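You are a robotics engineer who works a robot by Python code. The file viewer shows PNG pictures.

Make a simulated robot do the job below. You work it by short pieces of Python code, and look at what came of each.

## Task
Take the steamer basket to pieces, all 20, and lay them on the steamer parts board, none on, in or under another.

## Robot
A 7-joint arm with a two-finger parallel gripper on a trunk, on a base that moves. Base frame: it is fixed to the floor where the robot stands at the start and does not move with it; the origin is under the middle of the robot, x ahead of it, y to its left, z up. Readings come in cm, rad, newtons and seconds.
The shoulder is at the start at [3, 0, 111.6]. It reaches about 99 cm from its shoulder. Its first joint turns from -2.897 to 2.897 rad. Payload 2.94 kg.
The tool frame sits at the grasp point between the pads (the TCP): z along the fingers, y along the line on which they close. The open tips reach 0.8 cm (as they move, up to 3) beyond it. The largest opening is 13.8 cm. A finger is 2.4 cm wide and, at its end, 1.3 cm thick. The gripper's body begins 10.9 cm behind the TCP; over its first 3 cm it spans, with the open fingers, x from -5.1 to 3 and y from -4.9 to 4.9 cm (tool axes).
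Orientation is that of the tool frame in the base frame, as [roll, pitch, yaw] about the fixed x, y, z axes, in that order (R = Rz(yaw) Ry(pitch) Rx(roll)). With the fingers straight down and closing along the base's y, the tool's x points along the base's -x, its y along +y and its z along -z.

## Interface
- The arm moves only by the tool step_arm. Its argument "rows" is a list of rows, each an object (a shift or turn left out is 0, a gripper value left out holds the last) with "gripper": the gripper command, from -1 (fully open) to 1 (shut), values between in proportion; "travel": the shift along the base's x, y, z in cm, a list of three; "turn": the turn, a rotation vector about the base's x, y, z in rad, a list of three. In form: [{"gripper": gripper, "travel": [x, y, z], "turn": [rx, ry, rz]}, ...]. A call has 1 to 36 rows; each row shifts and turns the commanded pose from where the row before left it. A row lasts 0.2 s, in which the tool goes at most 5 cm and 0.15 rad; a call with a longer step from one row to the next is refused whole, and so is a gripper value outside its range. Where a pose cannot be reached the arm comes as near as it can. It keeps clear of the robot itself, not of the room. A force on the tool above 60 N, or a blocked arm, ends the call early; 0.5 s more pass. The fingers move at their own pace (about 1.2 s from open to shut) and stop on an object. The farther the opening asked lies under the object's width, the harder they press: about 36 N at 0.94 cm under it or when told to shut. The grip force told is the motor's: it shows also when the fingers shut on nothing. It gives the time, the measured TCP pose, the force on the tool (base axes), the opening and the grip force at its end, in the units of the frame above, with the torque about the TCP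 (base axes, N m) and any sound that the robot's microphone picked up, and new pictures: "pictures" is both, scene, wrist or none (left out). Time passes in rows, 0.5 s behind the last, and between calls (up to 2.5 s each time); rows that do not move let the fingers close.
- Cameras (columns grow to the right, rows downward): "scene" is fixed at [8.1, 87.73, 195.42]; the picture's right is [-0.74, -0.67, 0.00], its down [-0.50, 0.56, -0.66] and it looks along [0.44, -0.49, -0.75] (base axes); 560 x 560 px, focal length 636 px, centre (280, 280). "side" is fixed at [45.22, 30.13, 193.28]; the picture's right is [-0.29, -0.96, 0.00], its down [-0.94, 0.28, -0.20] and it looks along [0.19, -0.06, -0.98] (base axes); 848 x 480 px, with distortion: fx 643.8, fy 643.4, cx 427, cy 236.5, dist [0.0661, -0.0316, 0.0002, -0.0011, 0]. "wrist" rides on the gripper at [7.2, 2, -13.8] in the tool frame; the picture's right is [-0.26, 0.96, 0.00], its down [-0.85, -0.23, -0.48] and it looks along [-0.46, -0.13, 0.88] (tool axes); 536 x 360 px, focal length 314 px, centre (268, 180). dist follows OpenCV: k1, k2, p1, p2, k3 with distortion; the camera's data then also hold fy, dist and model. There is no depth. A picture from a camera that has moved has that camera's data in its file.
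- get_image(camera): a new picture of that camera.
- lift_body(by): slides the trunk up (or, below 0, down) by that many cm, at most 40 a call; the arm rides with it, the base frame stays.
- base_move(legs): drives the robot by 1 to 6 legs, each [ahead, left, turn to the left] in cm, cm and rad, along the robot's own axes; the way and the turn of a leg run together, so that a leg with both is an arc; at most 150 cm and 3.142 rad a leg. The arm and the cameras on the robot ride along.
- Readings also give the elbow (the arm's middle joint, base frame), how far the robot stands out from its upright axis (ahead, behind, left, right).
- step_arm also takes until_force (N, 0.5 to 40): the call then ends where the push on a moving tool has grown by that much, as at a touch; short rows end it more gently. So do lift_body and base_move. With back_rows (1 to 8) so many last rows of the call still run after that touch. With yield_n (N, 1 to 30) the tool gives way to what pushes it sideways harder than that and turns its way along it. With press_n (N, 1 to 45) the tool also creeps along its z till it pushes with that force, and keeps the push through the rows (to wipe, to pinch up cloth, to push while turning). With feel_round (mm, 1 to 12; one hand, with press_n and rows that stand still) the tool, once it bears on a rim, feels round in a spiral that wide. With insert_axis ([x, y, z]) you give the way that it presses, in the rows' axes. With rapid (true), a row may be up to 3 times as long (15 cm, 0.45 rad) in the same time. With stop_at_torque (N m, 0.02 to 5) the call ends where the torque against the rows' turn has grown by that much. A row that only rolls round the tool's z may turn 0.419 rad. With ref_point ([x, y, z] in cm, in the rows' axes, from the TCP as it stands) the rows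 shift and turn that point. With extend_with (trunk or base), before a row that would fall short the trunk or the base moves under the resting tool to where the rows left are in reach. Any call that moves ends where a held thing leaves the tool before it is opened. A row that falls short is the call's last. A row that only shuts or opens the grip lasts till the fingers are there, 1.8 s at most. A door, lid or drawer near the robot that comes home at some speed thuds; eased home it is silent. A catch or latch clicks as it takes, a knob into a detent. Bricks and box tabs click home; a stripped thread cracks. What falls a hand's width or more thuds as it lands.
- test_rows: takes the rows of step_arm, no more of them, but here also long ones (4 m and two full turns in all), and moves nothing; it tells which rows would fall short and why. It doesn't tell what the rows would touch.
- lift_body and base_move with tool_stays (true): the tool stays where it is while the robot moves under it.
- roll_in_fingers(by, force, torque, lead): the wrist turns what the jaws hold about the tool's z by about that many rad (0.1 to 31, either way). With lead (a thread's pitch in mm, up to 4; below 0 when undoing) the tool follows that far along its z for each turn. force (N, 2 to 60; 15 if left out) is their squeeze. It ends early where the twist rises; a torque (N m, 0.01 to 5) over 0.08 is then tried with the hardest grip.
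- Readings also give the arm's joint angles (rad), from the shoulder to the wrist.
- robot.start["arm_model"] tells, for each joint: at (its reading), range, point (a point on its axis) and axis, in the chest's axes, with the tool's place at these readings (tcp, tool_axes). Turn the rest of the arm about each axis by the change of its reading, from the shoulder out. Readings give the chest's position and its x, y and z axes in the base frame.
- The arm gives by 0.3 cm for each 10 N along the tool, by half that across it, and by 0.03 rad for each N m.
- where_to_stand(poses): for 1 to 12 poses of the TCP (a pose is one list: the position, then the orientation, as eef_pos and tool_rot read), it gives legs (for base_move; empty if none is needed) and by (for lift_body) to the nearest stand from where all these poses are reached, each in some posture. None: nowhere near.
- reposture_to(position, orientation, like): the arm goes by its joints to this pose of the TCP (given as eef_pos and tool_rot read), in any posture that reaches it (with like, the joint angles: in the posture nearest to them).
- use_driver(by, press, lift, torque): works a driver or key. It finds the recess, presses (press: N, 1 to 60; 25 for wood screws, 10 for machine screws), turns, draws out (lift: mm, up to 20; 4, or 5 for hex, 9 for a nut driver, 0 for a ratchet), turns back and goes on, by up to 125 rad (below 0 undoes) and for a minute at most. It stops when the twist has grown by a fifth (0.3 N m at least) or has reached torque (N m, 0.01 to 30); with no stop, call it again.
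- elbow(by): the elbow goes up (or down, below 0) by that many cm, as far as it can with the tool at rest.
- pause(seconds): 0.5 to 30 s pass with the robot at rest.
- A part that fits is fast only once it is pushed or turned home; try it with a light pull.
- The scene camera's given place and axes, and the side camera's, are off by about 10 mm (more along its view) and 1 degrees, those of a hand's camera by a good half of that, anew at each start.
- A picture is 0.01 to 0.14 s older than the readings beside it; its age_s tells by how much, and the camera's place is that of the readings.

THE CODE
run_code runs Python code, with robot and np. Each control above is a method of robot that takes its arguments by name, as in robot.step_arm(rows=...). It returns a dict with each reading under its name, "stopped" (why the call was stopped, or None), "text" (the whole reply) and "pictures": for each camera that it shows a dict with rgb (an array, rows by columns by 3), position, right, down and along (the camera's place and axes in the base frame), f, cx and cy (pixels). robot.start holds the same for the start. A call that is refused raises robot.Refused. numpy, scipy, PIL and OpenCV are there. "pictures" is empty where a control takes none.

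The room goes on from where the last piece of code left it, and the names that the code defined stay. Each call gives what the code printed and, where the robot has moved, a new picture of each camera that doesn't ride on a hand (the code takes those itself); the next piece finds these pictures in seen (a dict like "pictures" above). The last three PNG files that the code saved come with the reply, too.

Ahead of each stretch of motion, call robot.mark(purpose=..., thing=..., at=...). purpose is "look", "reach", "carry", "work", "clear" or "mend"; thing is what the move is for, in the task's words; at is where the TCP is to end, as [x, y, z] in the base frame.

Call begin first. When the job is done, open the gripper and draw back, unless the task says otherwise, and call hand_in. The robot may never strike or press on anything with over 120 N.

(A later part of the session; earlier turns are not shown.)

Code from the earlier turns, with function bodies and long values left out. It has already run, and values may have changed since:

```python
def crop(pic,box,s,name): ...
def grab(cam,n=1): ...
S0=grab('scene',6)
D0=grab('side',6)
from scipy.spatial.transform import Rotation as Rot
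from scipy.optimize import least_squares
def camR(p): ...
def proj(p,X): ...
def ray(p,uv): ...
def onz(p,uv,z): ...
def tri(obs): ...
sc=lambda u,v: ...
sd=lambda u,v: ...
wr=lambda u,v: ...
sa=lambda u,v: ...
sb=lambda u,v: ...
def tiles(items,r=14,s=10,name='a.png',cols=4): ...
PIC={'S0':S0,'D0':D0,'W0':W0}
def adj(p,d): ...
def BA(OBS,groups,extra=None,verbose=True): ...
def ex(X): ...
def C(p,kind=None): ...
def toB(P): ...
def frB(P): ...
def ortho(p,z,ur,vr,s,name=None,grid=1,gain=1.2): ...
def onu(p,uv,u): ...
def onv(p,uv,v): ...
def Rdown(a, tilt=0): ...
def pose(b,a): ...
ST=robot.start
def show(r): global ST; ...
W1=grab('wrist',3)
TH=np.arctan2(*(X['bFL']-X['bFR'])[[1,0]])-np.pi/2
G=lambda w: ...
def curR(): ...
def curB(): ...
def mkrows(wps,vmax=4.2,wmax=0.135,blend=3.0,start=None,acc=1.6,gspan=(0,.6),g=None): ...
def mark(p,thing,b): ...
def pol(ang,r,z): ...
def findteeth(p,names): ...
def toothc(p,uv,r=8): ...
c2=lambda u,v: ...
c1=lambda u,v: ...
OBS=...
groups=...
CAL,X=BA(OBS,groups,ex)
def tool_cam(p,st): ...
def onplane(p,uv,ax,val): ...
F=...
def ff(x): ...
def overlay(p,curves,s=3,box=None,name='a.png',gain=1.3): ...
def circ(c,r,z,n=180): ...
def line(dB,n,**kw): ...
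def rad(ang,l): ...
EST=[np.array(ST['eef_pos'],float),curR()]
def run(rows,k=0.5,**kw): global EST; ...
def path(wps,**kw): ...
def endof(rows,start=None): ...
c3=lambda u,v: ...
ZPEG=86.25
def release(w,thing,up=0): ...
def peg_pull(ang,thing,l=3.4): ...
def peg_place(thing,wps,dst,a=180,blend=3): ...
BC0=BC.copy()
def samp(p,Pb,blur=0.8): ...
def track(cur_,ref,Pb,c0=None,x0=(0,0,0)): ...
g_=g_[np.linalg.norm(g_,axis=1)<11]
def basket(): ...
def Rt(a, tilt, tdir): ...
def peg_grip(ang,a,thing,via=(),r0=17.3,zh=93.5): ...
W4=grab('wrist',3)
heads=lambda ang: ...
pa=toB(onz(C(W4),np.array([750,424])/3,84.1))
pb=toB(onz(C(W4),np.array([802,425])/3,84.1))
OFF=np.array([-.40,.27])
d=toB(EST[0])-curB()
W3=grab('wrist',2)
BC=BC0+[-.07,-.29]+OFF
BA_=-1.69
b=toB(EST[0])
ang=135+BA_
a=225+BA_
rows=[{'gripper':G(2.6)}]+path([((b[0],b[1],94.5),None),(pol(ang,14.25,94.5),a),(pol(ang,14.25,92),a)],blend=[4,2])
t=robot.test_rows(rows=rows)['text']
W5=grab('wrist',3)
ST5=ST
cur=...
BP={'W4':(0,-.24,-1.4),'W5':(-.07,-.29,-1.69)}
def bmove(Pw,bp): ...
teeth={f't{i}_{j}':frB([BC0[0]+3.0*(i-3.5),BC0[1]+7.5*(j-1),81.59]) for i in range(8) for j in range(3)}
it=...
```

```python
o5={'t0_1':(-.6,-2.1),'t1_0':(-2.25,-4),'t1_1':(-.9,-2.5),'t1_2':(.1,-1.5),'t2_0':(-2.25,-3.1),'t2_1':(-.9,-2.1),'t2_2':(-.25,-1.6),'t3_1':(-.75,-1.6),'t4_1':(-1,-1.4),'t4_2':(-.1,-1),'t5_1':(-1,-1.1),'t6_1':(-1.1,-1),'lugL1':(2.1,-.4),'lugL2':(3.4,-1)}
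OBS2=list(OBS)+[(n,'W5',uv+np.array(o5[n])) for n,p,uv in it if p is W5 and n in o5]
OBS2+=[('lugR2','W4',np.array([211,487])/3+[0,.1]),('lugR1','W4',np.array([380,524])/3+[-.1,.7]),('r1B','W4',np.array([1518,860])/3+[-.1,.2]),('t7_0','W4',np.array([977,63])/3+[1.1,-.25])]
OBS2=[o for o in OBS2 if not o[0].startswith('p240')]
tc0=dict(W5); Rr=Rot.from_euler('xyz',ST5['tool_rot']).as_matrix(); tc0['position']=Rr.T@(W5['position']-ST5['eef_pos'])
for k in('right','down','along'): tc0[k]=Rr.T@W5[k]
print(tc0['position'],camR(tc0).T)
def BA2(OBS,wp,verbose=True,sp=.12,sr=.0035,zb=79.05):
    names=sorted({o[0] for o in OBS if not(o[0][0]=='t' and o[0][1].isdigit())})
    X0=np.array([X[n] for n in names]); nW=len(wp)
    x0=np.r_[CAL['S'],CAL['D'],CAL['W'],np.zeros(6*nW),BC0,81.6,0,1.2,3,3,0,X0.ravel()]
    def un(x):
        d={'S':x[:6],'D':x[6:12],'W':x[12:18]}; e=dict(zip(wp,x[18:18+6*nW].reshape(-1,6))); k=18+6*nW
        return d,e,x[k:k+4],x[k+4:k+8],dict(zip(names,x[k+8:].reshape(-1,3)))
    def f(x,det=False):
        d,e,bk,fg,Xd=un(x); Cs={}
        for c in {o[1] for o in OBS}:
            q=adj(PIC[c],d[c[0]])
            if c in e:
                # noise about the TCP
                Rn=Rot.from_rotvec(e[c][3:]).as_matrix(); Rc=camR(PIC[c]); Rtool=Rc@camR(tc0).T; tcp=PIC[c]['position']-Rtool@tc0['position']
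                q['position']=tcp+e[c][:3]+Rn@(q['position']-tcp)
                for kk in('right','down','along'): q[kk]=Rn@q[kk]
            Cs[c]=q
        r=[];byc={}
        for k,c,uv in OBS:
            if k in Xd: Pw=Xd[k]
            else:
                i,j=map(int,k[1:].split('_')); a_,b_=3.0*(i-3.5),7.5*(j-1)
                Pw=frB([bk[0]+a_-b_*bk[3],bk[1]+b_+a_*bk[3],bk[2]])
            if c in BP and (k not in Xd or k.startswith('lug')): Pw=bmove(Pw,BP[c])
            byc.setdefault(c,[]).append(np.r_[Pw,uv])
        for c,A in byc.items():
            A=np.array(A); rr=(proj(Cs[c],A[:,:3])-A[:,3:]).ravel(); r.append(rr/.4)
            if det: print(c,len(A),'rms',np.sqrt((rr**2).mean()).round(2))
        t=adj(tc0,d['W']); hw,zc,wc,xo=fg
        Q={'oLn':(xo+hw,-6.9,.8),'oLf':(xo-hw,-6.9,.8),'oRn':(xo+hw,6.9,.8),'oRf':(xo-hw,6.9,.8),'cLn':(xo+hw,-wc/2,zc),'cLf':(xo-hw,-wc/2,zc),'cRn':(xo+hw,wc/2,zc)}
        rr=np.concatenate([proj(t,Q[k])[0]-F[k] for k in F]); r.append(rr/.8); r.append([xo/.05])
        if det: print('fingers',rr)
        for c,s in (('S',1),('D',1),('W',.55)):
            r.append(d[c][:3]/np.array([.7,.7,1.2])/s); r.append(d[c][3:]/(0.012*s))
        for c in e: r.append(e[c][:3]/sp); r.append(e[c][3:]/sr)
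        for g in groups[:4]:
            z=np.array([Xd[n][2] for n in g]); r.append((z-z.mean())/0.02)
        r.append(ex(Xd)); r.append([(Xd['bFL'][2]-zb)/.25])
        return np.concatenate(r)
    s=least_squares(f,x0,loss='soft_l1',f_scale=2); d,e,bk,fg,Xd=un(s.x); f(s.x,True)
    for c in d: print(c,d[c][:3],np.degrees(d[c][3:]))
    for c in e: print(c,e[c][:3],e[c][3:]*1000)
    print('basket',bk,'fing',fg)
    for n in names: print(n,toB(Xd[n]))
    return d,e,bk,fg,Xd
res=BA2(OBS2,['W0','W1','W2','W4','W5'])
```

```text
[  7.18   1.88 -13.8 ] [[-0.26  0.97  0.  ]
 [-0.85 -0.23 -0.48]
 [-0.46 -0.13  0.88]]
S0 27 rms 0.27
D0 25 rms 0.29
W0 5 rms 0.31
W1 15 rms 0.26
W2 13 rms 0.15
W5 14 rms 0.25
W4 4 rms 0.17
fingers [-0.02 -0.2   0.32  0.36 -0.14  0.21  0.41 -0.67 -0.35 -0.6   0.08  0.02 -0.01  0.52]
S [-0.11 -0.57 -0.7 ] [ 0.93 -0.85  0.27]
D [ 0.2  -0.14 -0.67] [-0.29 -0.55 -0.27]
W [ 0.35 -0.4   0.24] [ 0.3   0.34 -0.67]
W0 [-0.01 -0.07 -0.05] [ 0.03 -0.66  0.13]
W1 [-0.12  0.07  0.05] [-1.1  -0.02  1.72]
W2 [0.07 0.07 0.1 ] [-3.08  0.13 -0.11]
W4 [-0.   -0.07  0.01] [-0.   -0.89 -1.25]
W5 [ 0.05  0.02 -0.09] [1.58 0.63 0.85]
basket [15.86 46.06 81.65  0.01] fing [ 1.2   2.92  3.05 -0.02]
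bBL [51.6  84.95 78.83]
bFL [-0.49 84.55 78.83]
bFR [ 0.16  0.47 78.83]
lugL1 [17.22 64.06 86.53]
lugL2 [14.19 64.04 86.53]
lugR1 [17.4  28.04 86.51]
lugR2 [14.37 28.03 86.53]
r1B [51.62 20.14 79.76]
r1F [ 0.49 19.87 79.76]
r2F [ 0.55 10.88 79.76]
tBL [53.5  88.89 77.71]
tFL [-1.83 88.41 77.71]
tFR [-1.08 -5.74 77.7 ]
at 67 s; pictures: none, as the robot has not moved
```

```python
res=BA2(OBS2,['W0','W1','W2','W4','W5'],zb=78.75)
CAL,E_,bk,fg,Xd=res
bcw=frB([bk[0],bk[1],bk[2]]); thb=TH+bk[3]
ESTb=None
X.update(Xd)
TH=np.arctan2(*(X['bFL']-X['bFR'])[[1,0]])-np.pi/2; print(np.degrees(TH),np.degrees(thb))
O=X['bFR'][:2].copy(); U=np.array([np.cos(TH),np.sin(TH)]); V=np.array([-np.sin(TH),np.cos(TH)])
for k in Xd: print(k,toB(X[k]))
BC0=toB(bcw)[:2]; ZT=bcw[2]; ZB=X['bFL'][2]; print(BC0,ZT,ZB)
tc=adj(tc0,CAL['W'])
FLOOR=np.c_[g_+BC0,np.full(len(g_),ZT)]
RING=np.vstack([circ(BC0,r_,ZB+8.9,400) for r_ in np.arange(13.3,15.2,.15)])
basket()
BC=BC0+[-.07,-.29]
cur=[(circ(BC,14.7,ZB+8.9,360),(255,0,0)),(circ(BC,13.8,ZB+8.9,360),(255,0,0)),(circ(BC,15.6,ZB+6.9,360),(0,255,0)),(circ(BC,14.9,ZB+6.9,360),(0,255,0))]
overlay(W5,cur,3,None,'a.png')
print(curB(),toB(EST[0]))
```

```text
S0 27 rms 0.27
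D0 25 rms 0.29
W0 5 rms 0.32
W1 15 rms 0.26
W2 13 rms 0.15
W5 14 rms 0.25
W4 4 rms 0.17
fingers [-0.07 -0.17  0.27  0.38 -0.09  0.21  0.46 -0.66 -0.35 -0.6   0.08  0.02 -0.01  0.52]
S [-0.11 -0.58 -0.7 ] [ 0.92 -0.85  0.27]
D [ 0.18 -0.1  -0.64] [-0.27 -0.54 -0.27]
W [ 0.35 -0.4   0.24] [ 0.3   0.34 -0.67]
W0 [-0.02 -0.08 -0.05] [ 0.06 -0.58  0.03]
W1 [-0.12  0.07  0.04] [-1.13 -0.06  1.8 ]
W2 [0.07 0.07 0.08] [-3.1   0.11 -0.1 ]
W4 [-0.   -0.07 -0.  ] [ 0.03 -0.84 -1.22]
W5 [ 0.05  0.02 -0.1 ] [1.72 0.66 0.88]
basket [15.87 46.06 81.63  0.01] fing [ 1.2   2.93  3.05 -0.02]
bBL [51.63 84.96 78.75]
bFL [-0.48 84.55 78.75]
bFR [ 0.17  0.44 78.75]
lugL1 [17.22 64.06 86.51]
lugL2 [14.19 64.04 86.51]
lugR1 [17.4  28.04 86.49]
lugR2 [14.37 28.03 86.51]
r1B [51.64 20.13 79.72]
r1F [ 0.49 19.87 79.73]
r2F [ 0.56 10.87 79.72]
tBL [53.52 88.9  77.65]
tFL [-1.82 88.41 77.66]
tFR [-1.08 -5.76 77.65]
12.307383948841462 12.219857396789893
bBL [52.11 84.12 78.75]
bFL [ 0.   84.12 78.75]
bFR [ 0.    0.   78.75]
lugL1 [17.54 63.49 86.51]
lugL2 [14.51 63.49 86.51]
lugR1 [17.45 27.47 86.49]
lugR2 [14.41 27.48 86.51]
r1B [51.62 19.3  79.72]
r1F [ 0.47 19.43 79.73]
r2F [ 0.47 10.43 79.72]
tBL [54.03 88.04 77.65]
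tFL [-1.31 87.98 77.66]
tFR [-1.3  -6.19 77.65]
[16.05 45.5 ] 81.62892300101001 78.74768558699039
side [-0.06 -0.28 -1.68] 2.7545939127419032 scene [-0.06 -0.27 -1.69] 4.498174571839726
[ 6.11 55.64 91.91] [ 6.08 55.63 91.95]
at 67 s; pictures: a.png
```

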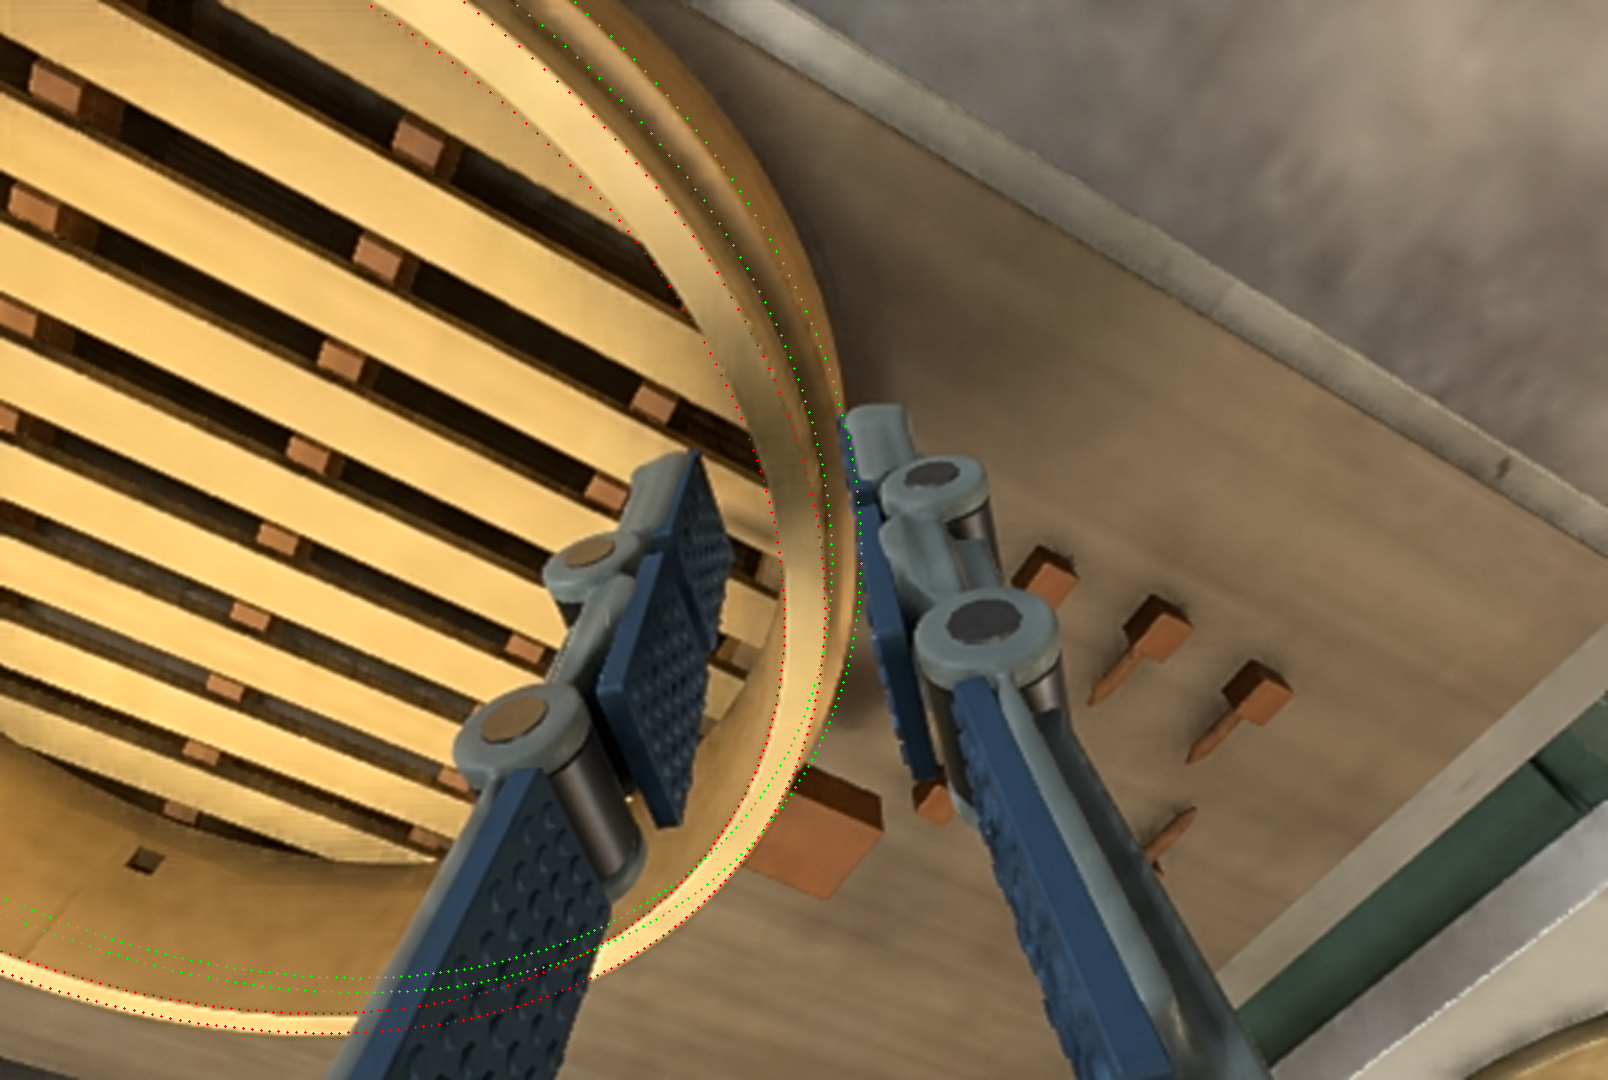

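```python
ang=133.3; a=223.3
mark('reach','inner ring',pol(ang,14.22,89.0))
run(path([(pol(ang,14.22,89.0),a)],acc=.8)+[{'gripper':1.0}])
W6=grab('wrist',3); ST6=ST; crop(W6,(0,0,536,360),2.5,'a.png')
S6=grab('scene',3); D6=grab('side',3); crop(S6,(210,245,390,415),5,'b.png')
```

```text
B [ 6.21 55.72 88.91] a 223.2 z [0.003, -0.004, -1.0] w 0.91 g 36.2 F [-0.2, 0.9, 0.4] T [-0.03, 0.01, 0.11] stop None t 69.3
   q [0.154, 0.496, 0.7, 2.166, -0.534, 0.654, 0.168] chest [-32.    38.72 111.67] {"joints allow a turn about the tool's z of": [4.363, -3.665]}
   innov [-0.01  0.16 -0.09] [-4. -3. -1.]
at 69 s; pictures: scene, side, a.png, b.png
```

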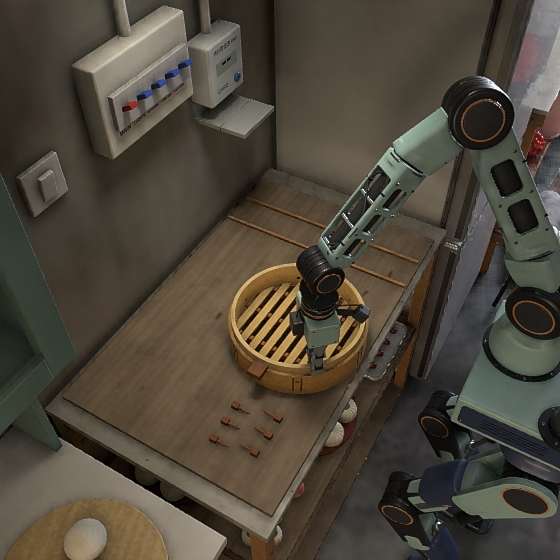

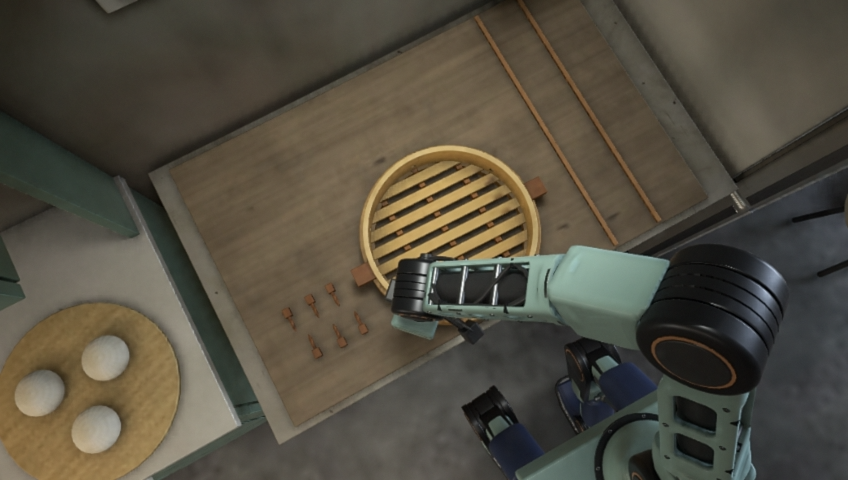

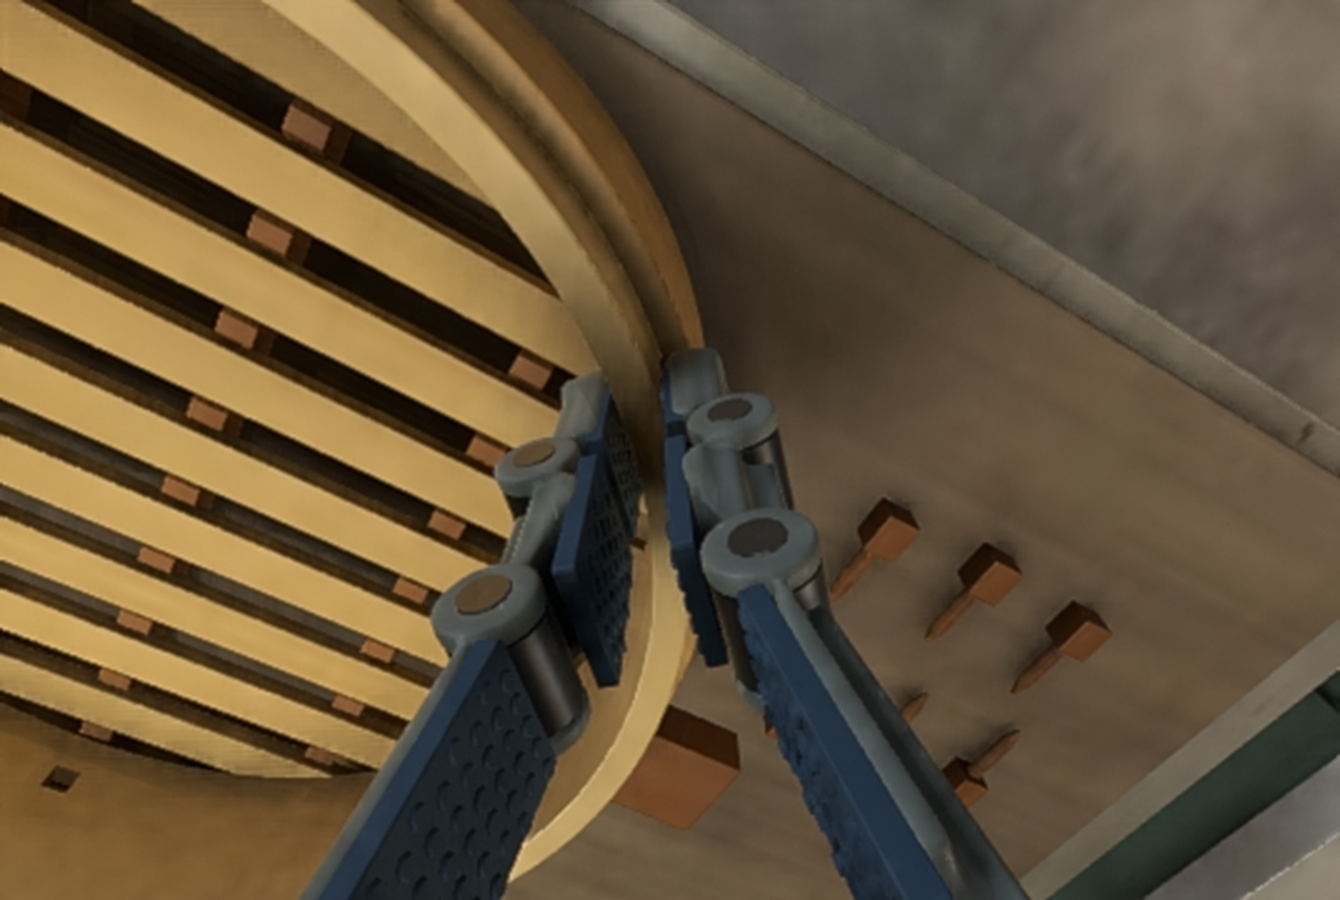

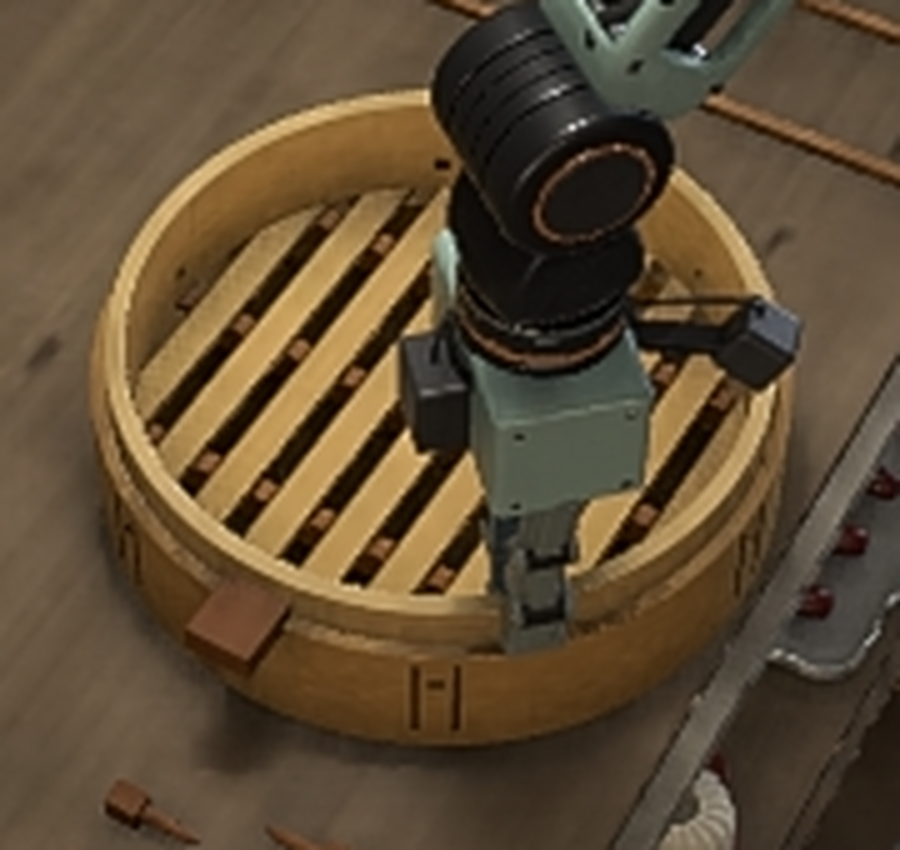

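```python
mark('carry','inner ring',(22.4,69,86))
run(line([0,0,1.5],5),until_force=9,k=0.2)
W7=grab('wrist',3); S7=grab('scene',3); D7=grab('side',3)
crop(W7,(0,0,536,360),2.5,'a.png'); crop(S7,(210,245,390,415),5,'b.png')
```

```text
B [ 6.24 55.53 90.31] a 223.4 z [-0.006, 0.003, -1.0] w 0.95 g 35.4 F [0.7, -1.0, -3.6] T [0.13, 0.33, 0.0] stop None t 70.8
   q [0.192, 0.464, 0.738, 2.162, -0.485, 0.686, 0.12] chest [-31.97  38.72 111.67] {"joints allow a turn about the tool's z of": [4.363, -3.665]}
   innov [ 0.03 -0.11 -0.14] [5. 7. 2.]
at 71 s; pictures: scene, side, a.png, b.png
```

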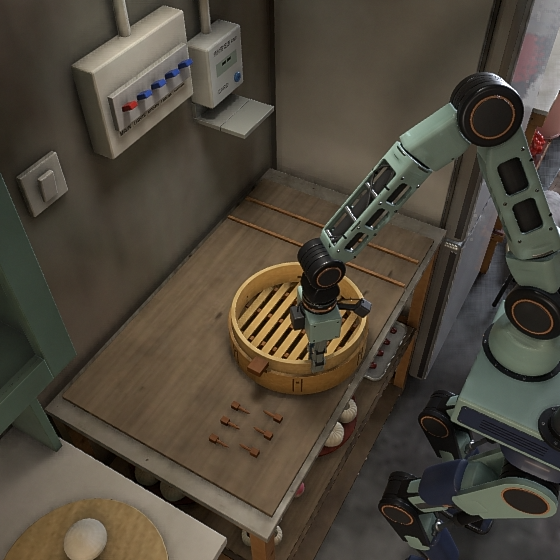

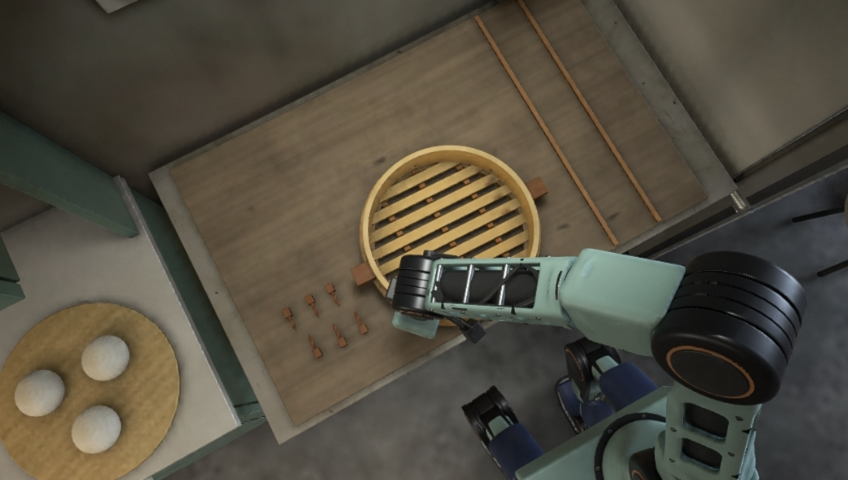

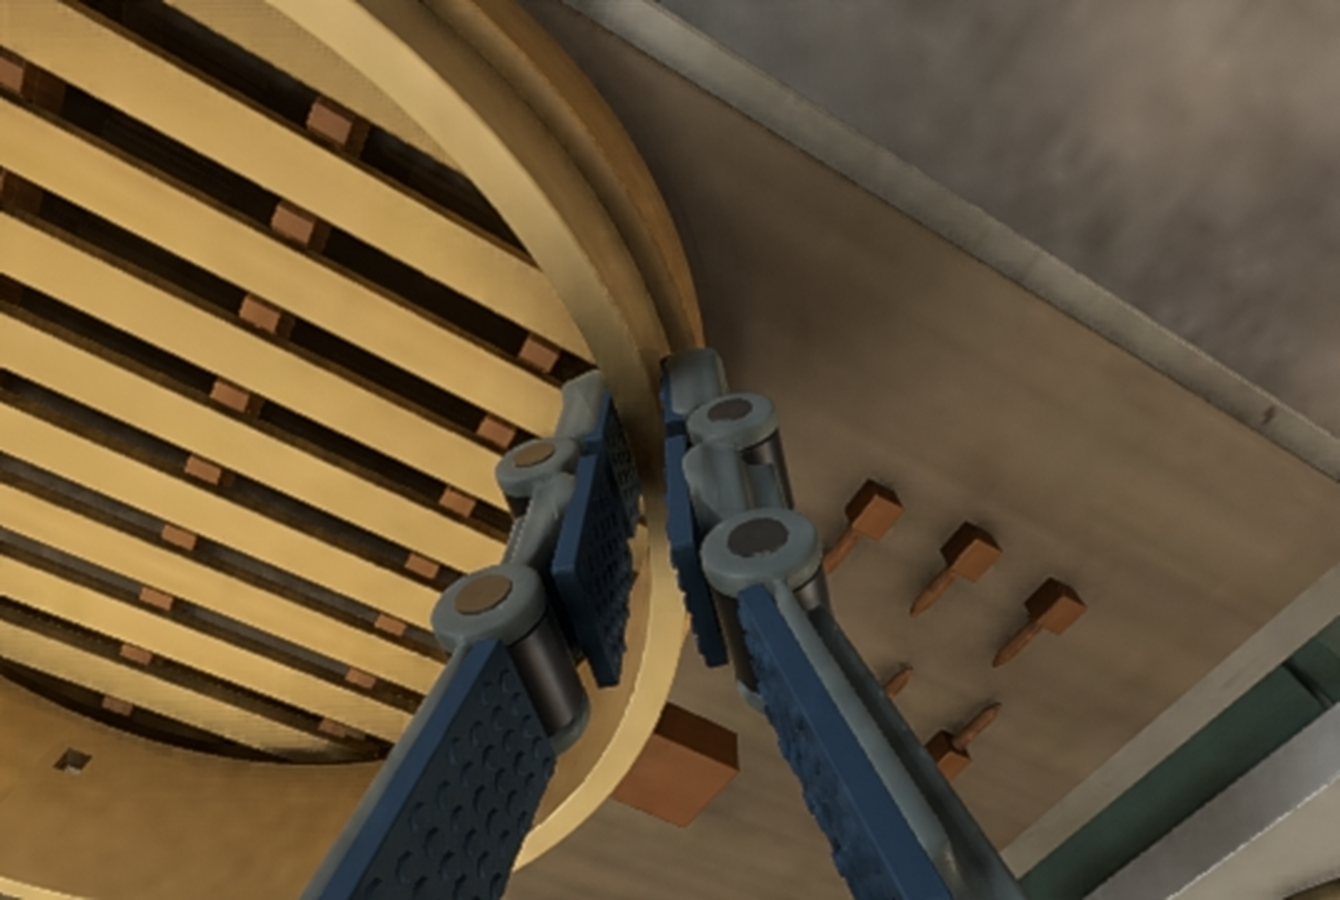

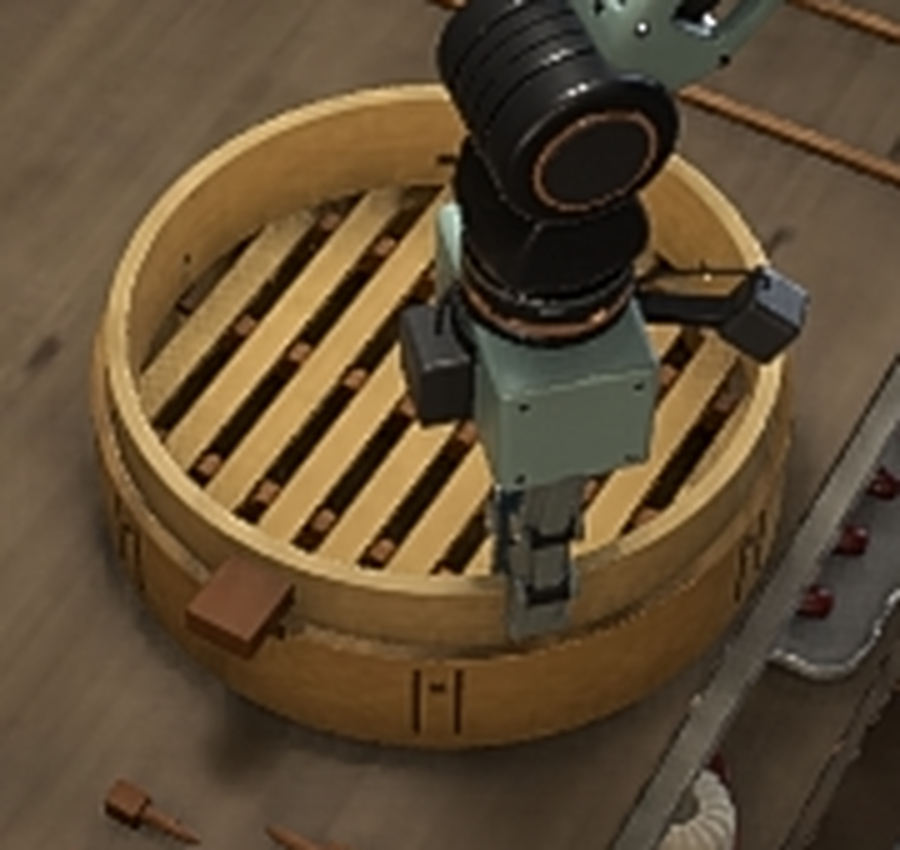

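```python
dW=np.r_[frB([np.cos(np.radians(313.3)),np.sin(np.radians(313.3)),0])[:2]-O,0]; ax=np.cross(dW,[0,0,1.])
rows=line([0,0,4.5],9)
for i in range(3): rows[i]['turn']=[float(x) for x in ax*np.radians(2.0)/3]
run(rows,until_force=6,k=0.2)
W7=grab('wrist',3); S7=grab('scene',3); D7=grab('side',3)
crop(W7,(0,0,536,360),2.5,'a.png'); crop(S7,(210,225,390,415),5,'b.png'); crop(D7,(335,130,565,340),4,'c.png')
```

```text
B [ 6.35 55.56 94.93] a 223.3 z [0.027, -0.021, -0.999] w 0.95 g 35.9 F [0.1, 0.1, -2.6] T [0.23, 0.34, 0.02] stop None t 73.1
   q [0.22, 0.351, 0.789, 2.138, -0.401, 0.787, 0.073] chest [-31.96  38.73 111.67] {"joints allow a turn about the tool's z of": [3.316, -3.665]}
   innov [ 0.13 -0.06  0.  ] [-0.  1.  0.]
at 73 s; pictures: scene, side, a.png, b.png, c.png
```

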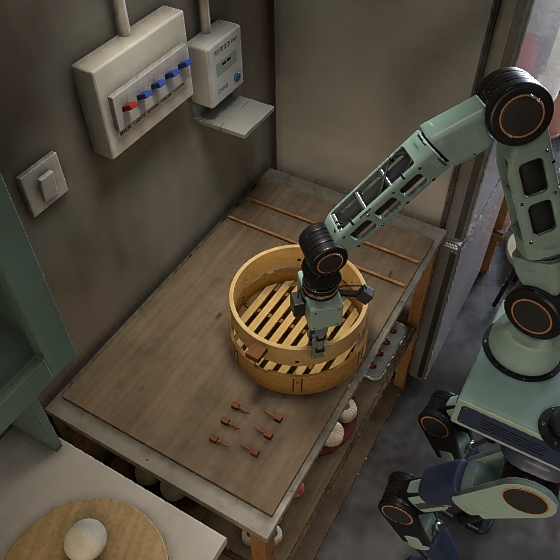

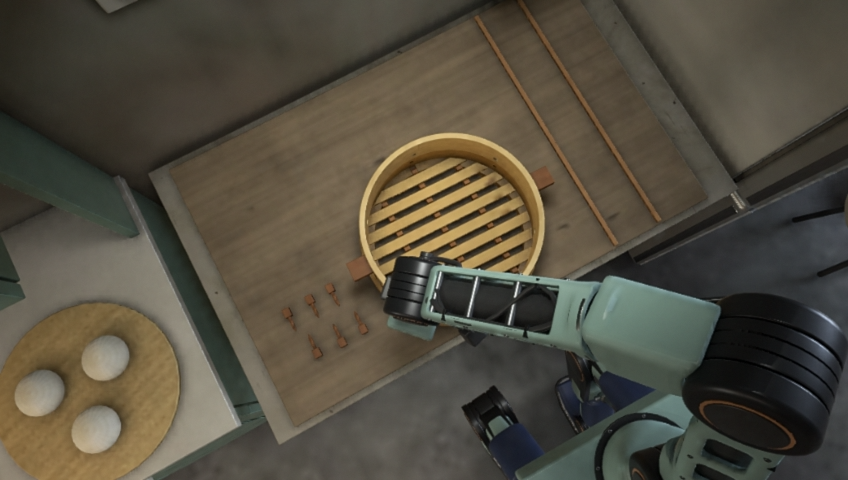

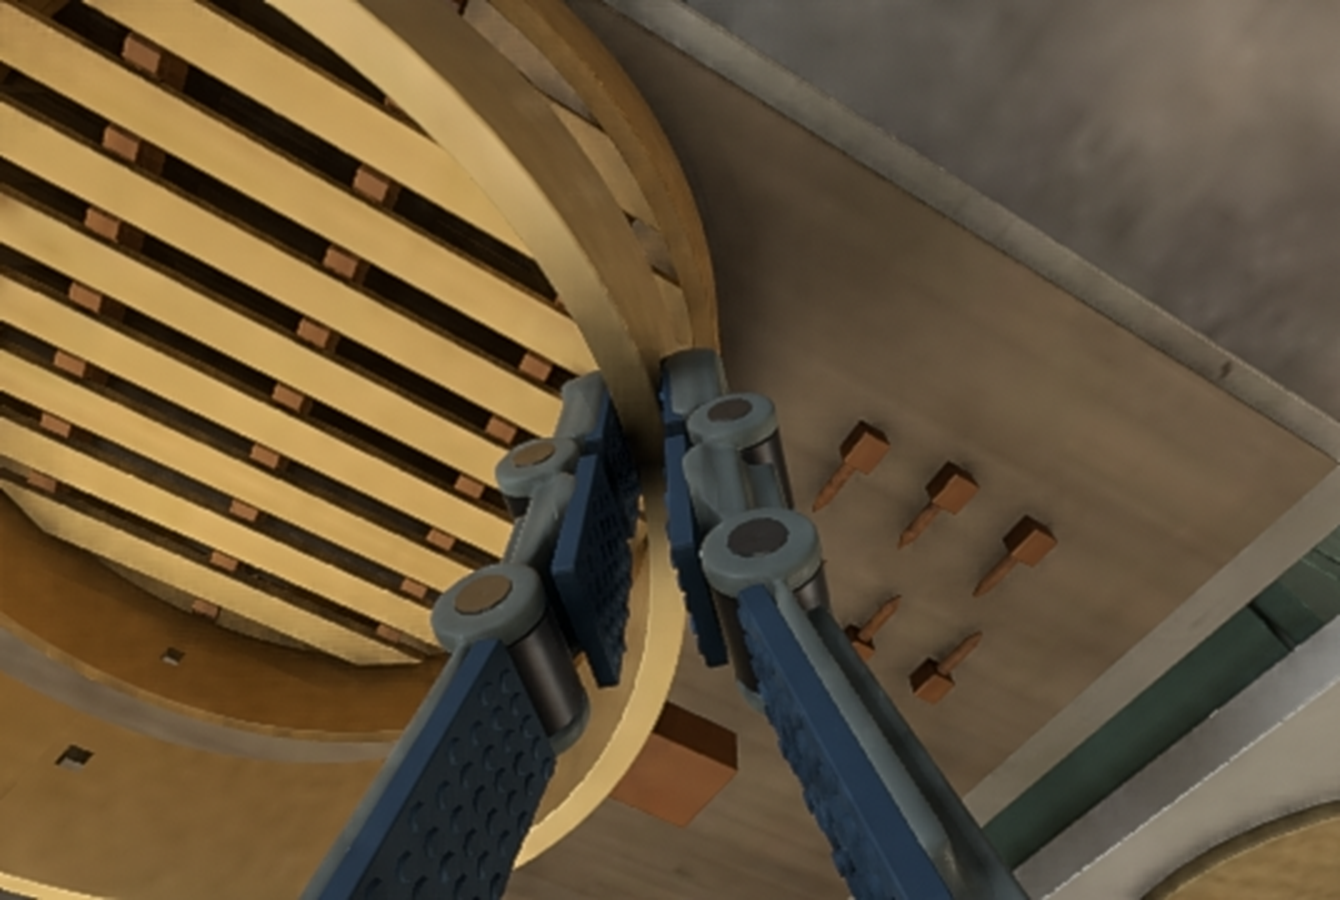

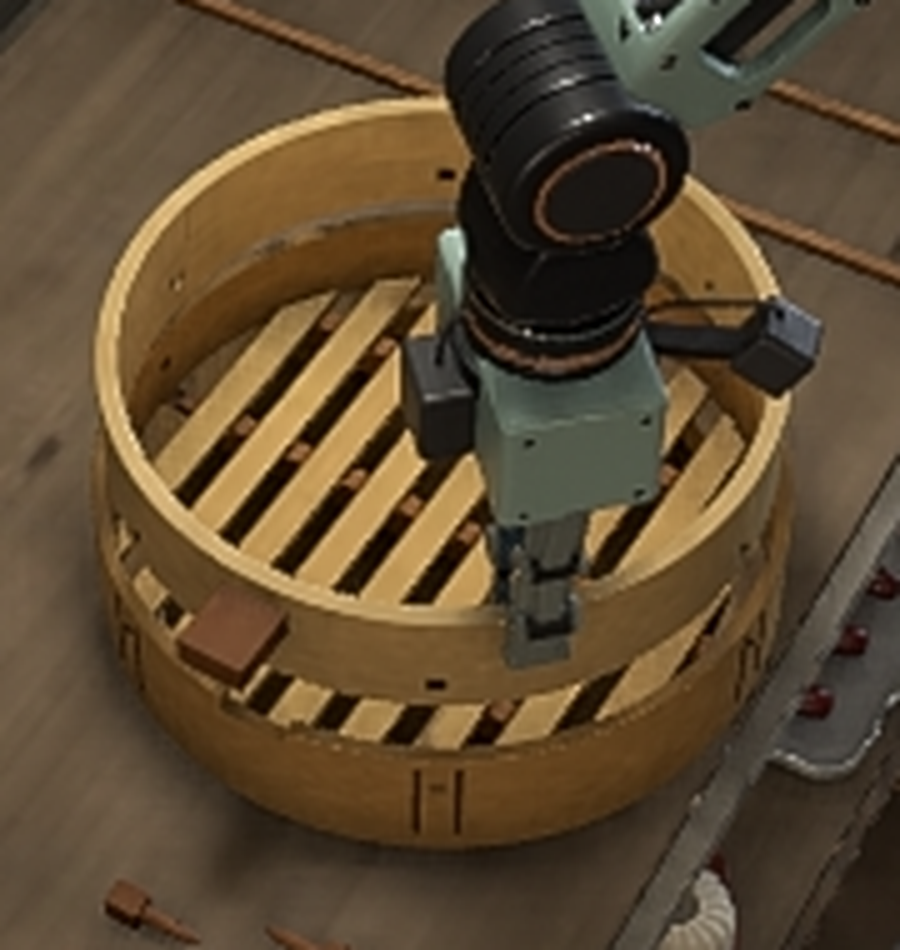

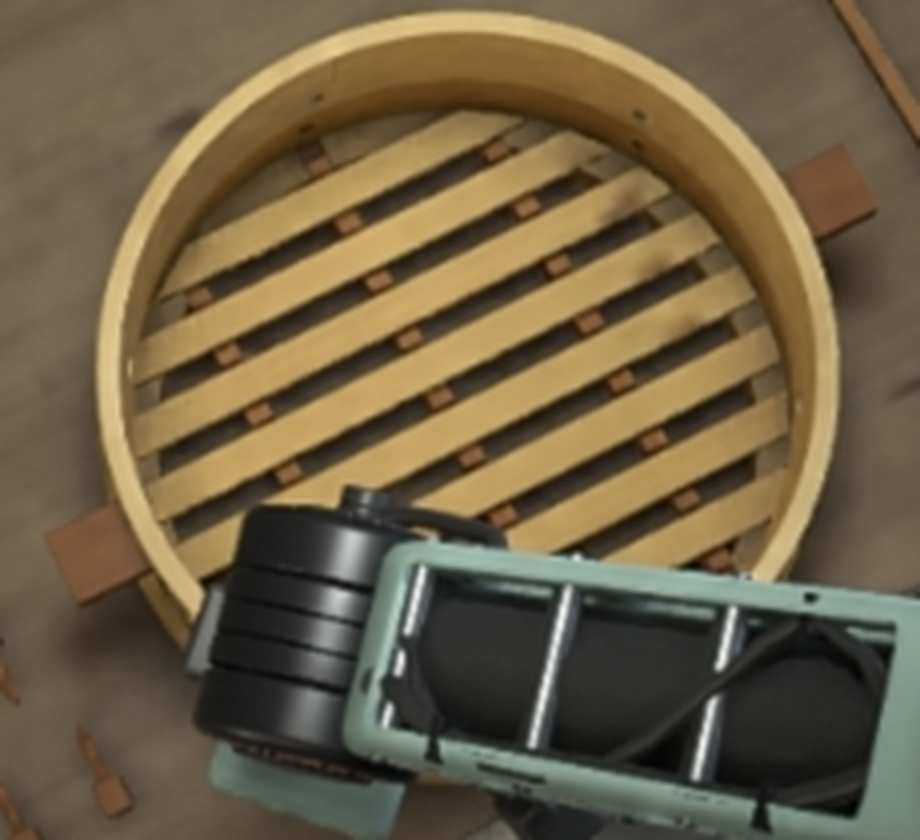

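```python
ZR=ZB+8.9
lug=np.array([[BC0[0]+du,BC0[1]+sg*dv,ZB+7.76] for du in np.arange(-1.9,1.95,.15) for dv in np.arange(16.3,18.4,.15) for sg in(-1,1)])
RP=np.vstack([circ(BC0,r_,ZR,300) for r_ in np.arange(13.55,15.0,.1)]+[lug])
def ringT(x,P_):
    c=np.r_[BC0,ZR]; return Rot.from_rotvec(x[3:6]).apply(P_-c)+c+x[:3]
def fitring(pairs,x0,blur=0.8):
    A=[samp(ref,RP,blur) for _,ref in pairs]
    def f(x): Q=ringT(x,RP); return np.concatenate([samp(c_,Q,blur)*x[6+i]-A[i] for i,(c_,_) in enumerate(pairs)])
    r=least_squares(f,np.r_[x0,np.ones(len(pairs))],loss='cauchy',f_scale=10,x_scale=[.1]*3+[.005]*3+[.02]*len(pairs)); return r.x[:6]
x=fitring([(S7,S0),(D7,D0)],[0,-.3,5.9,0,0,np.radians(-1.7)],1.5); x=fitring([(S7,S0),(D7,D0)],x)
print(x[:3]+np.r_[BC0,ZR],np.degrees(x[3:]))
cur=[(ringT(x,circ(BC0,14.7,ZR)),(255,0,0)),(ringT(x,circ(BC0,13.8,ZR)),(255,0,0)),(ringT(x,circ(BC0,14.7,ZR-5.6)),(0,255,255)),(ringT(x,circ(BC0,13.8,ZR-5.6)),(0,255,255))]
overlay(S7,cur,6,(210,225,390,415),'a.png'); overlay(W7,cur,3,None,'b.png')
print('floor',*track(S7,S0,FLOOR,x0=(0,-.3,-.03)),*track(D7,D0,FLOOR,x0=(0,-.3,-.03)))
# cabinet
print('counter corner',toB(tri([(C(S0),sc(567,1097)),(C(D0),sd(283,851))])[0]),'hutch foot',toB(tri([(C(S0),sc(153,868)),(C(D0),sd(77,468))])[0]))
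```

```text
[15.98 45.1  93.71] [-0.09  0.07 -1.94]
floor [-0.18 -0.24 -1.69] 17.449491963246757 [-0.18 -0.24 -1.68] 3.187262305107261
counter corner [ 4.76 91.93 79.24] hutch foot [43.32 93.5  80.12]
at 73 s; pictures: a.png, b.png
```

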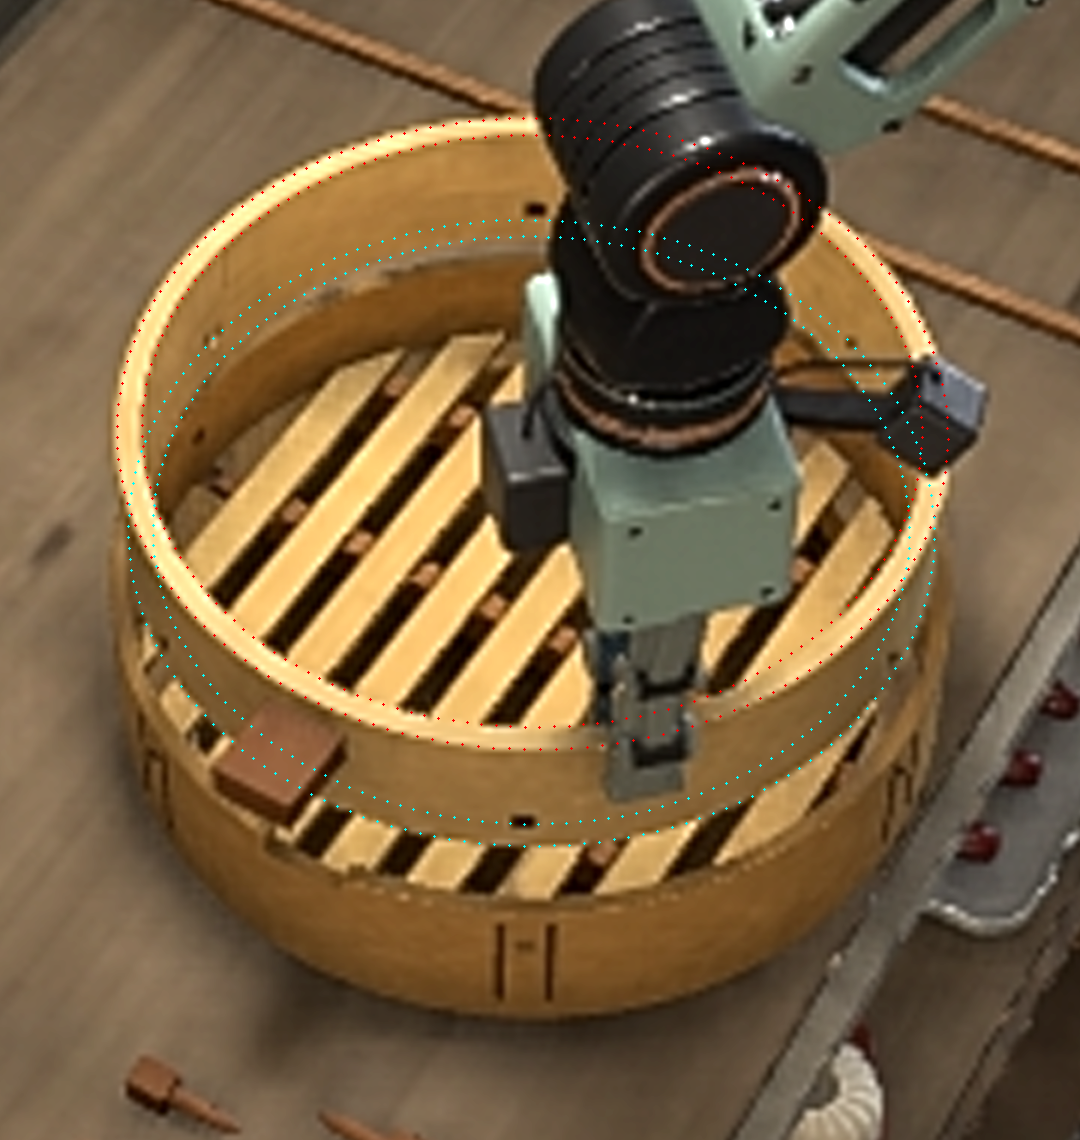

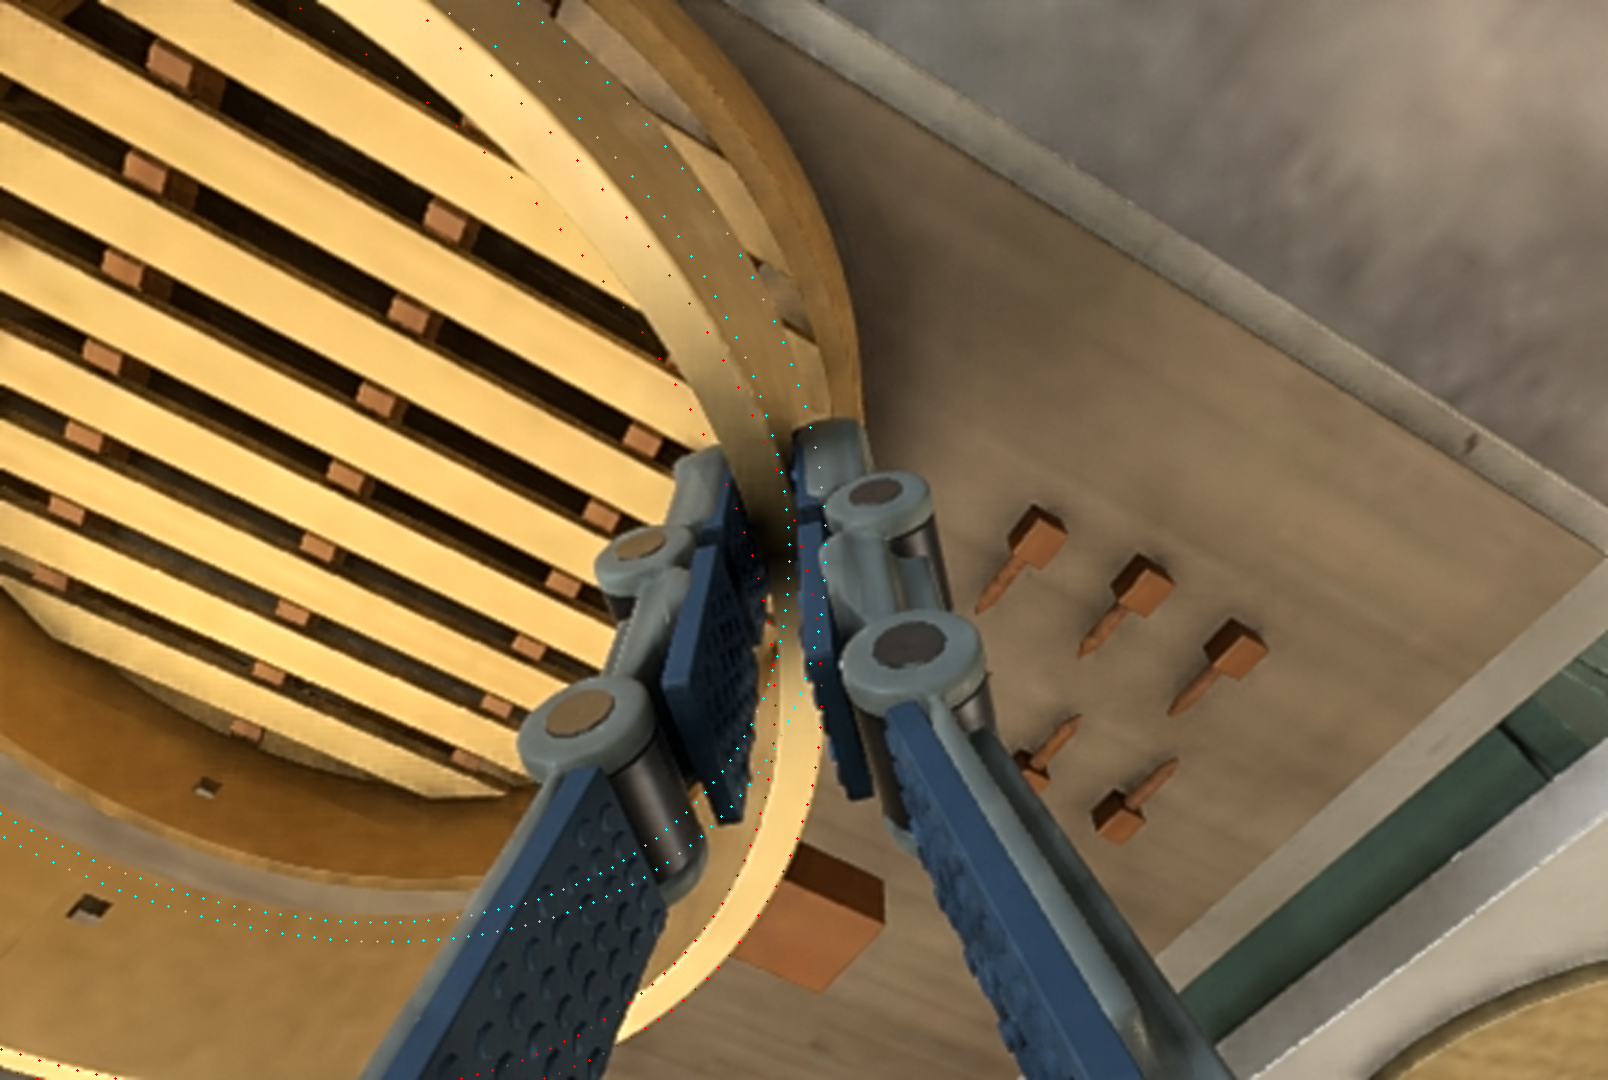

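```python
BC=BC0+[-.18,-.24]; BA_=-1.69
cR=(x[:3]+np.r_[BC0,ZR]); b=toB(EST[0]); offR=cR[:2]-b[:2]; R0=EST[1]; print(offR,b)
def rot2(v,deg): t=np.radians(deg); return np.array([v[0]*np.cos(t)-v[1]*np.sin(t),v[0]*np.sin(t)+v[1]*np.cos(t)])
tgt=np.array([36.8,68.8]); wps=[]
for s_ in (0.25,.5,.75,1.0):
    c=cR[:2]+(tgt-cR[:2])*s_; wps.append(((*(c-rot2(offR,48*s_)),b[2]+(0.6 if s_<1 else 0.2)),Rot.from_rotvec([0,0,np.radians(48*s_)])*R0))
wps.append(((*wps[-1][0][:2],b[2]-1.3),wps[-1][1]))
mark('carry','inner ring',(*wps[-1][0][:2],85.7))
rows=path(wps,vmax=1.9,wmax=.085,acc=.6,blend=[2,2,2,1.2]); t=robot.test_rows(rows=rows)['text']; print(len(rows),t); assert t.startswith('every')
run(rows,k=.3)
W8=grab('wrist',3); S8=grab('scene',3); D8=grab('side',3)
x8=np.r_[tgt-BC0,x[2]-1.3,0,0,x[5]+np.radians(48)]
x8=fitring([(S8,S0),(D8,D0)],x8,1.5); x8=fitring([(S8,S0),(D8,D0)],x8)
print(x8[:3]+np.r_[BC0,ZR],np.degrees(x8[3:]))
cur=[(ringT(x8,circ(BC0,14.7,ZR)),(255,0,0)),(circ((x8[:2]+BC0),14.7,ZB),(0,255,255)),(circ(BC,15.6,ZB+6.9),(0,255,0))]
overlay(D8,cur,3,(130,60,570,400),'a.png'); overlay(W8,cur,3,None,'b.png')
```

```text
[  9.73 -10.5 ] [ 6.25 55.6  94.93]
15 every row is in reach
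B [22.54 68.51 93.46] a 271.0 z [0.035, 0.003, -0.999] w 0.95 g 35.6 F [-0.4, -1.0, -2.5] T [-0.06, 0.44, 0.0] stop None t 76.6
   q [-0.049, 0.904, 0.833, 1.368, -0.717, 1.148, -0.62] chest [-31.96  38.73 111.65] {"joints allow a turn about the tool's z of": [4.538, -2.618]}
   innov [ 0.06 -0.08 -0.17] [-4. -0. -5.]
[36.75 68.75 92.44] [-0.62  0.46 44.93]
at 77 s; pictures: scene, side, a.png, b.png
```

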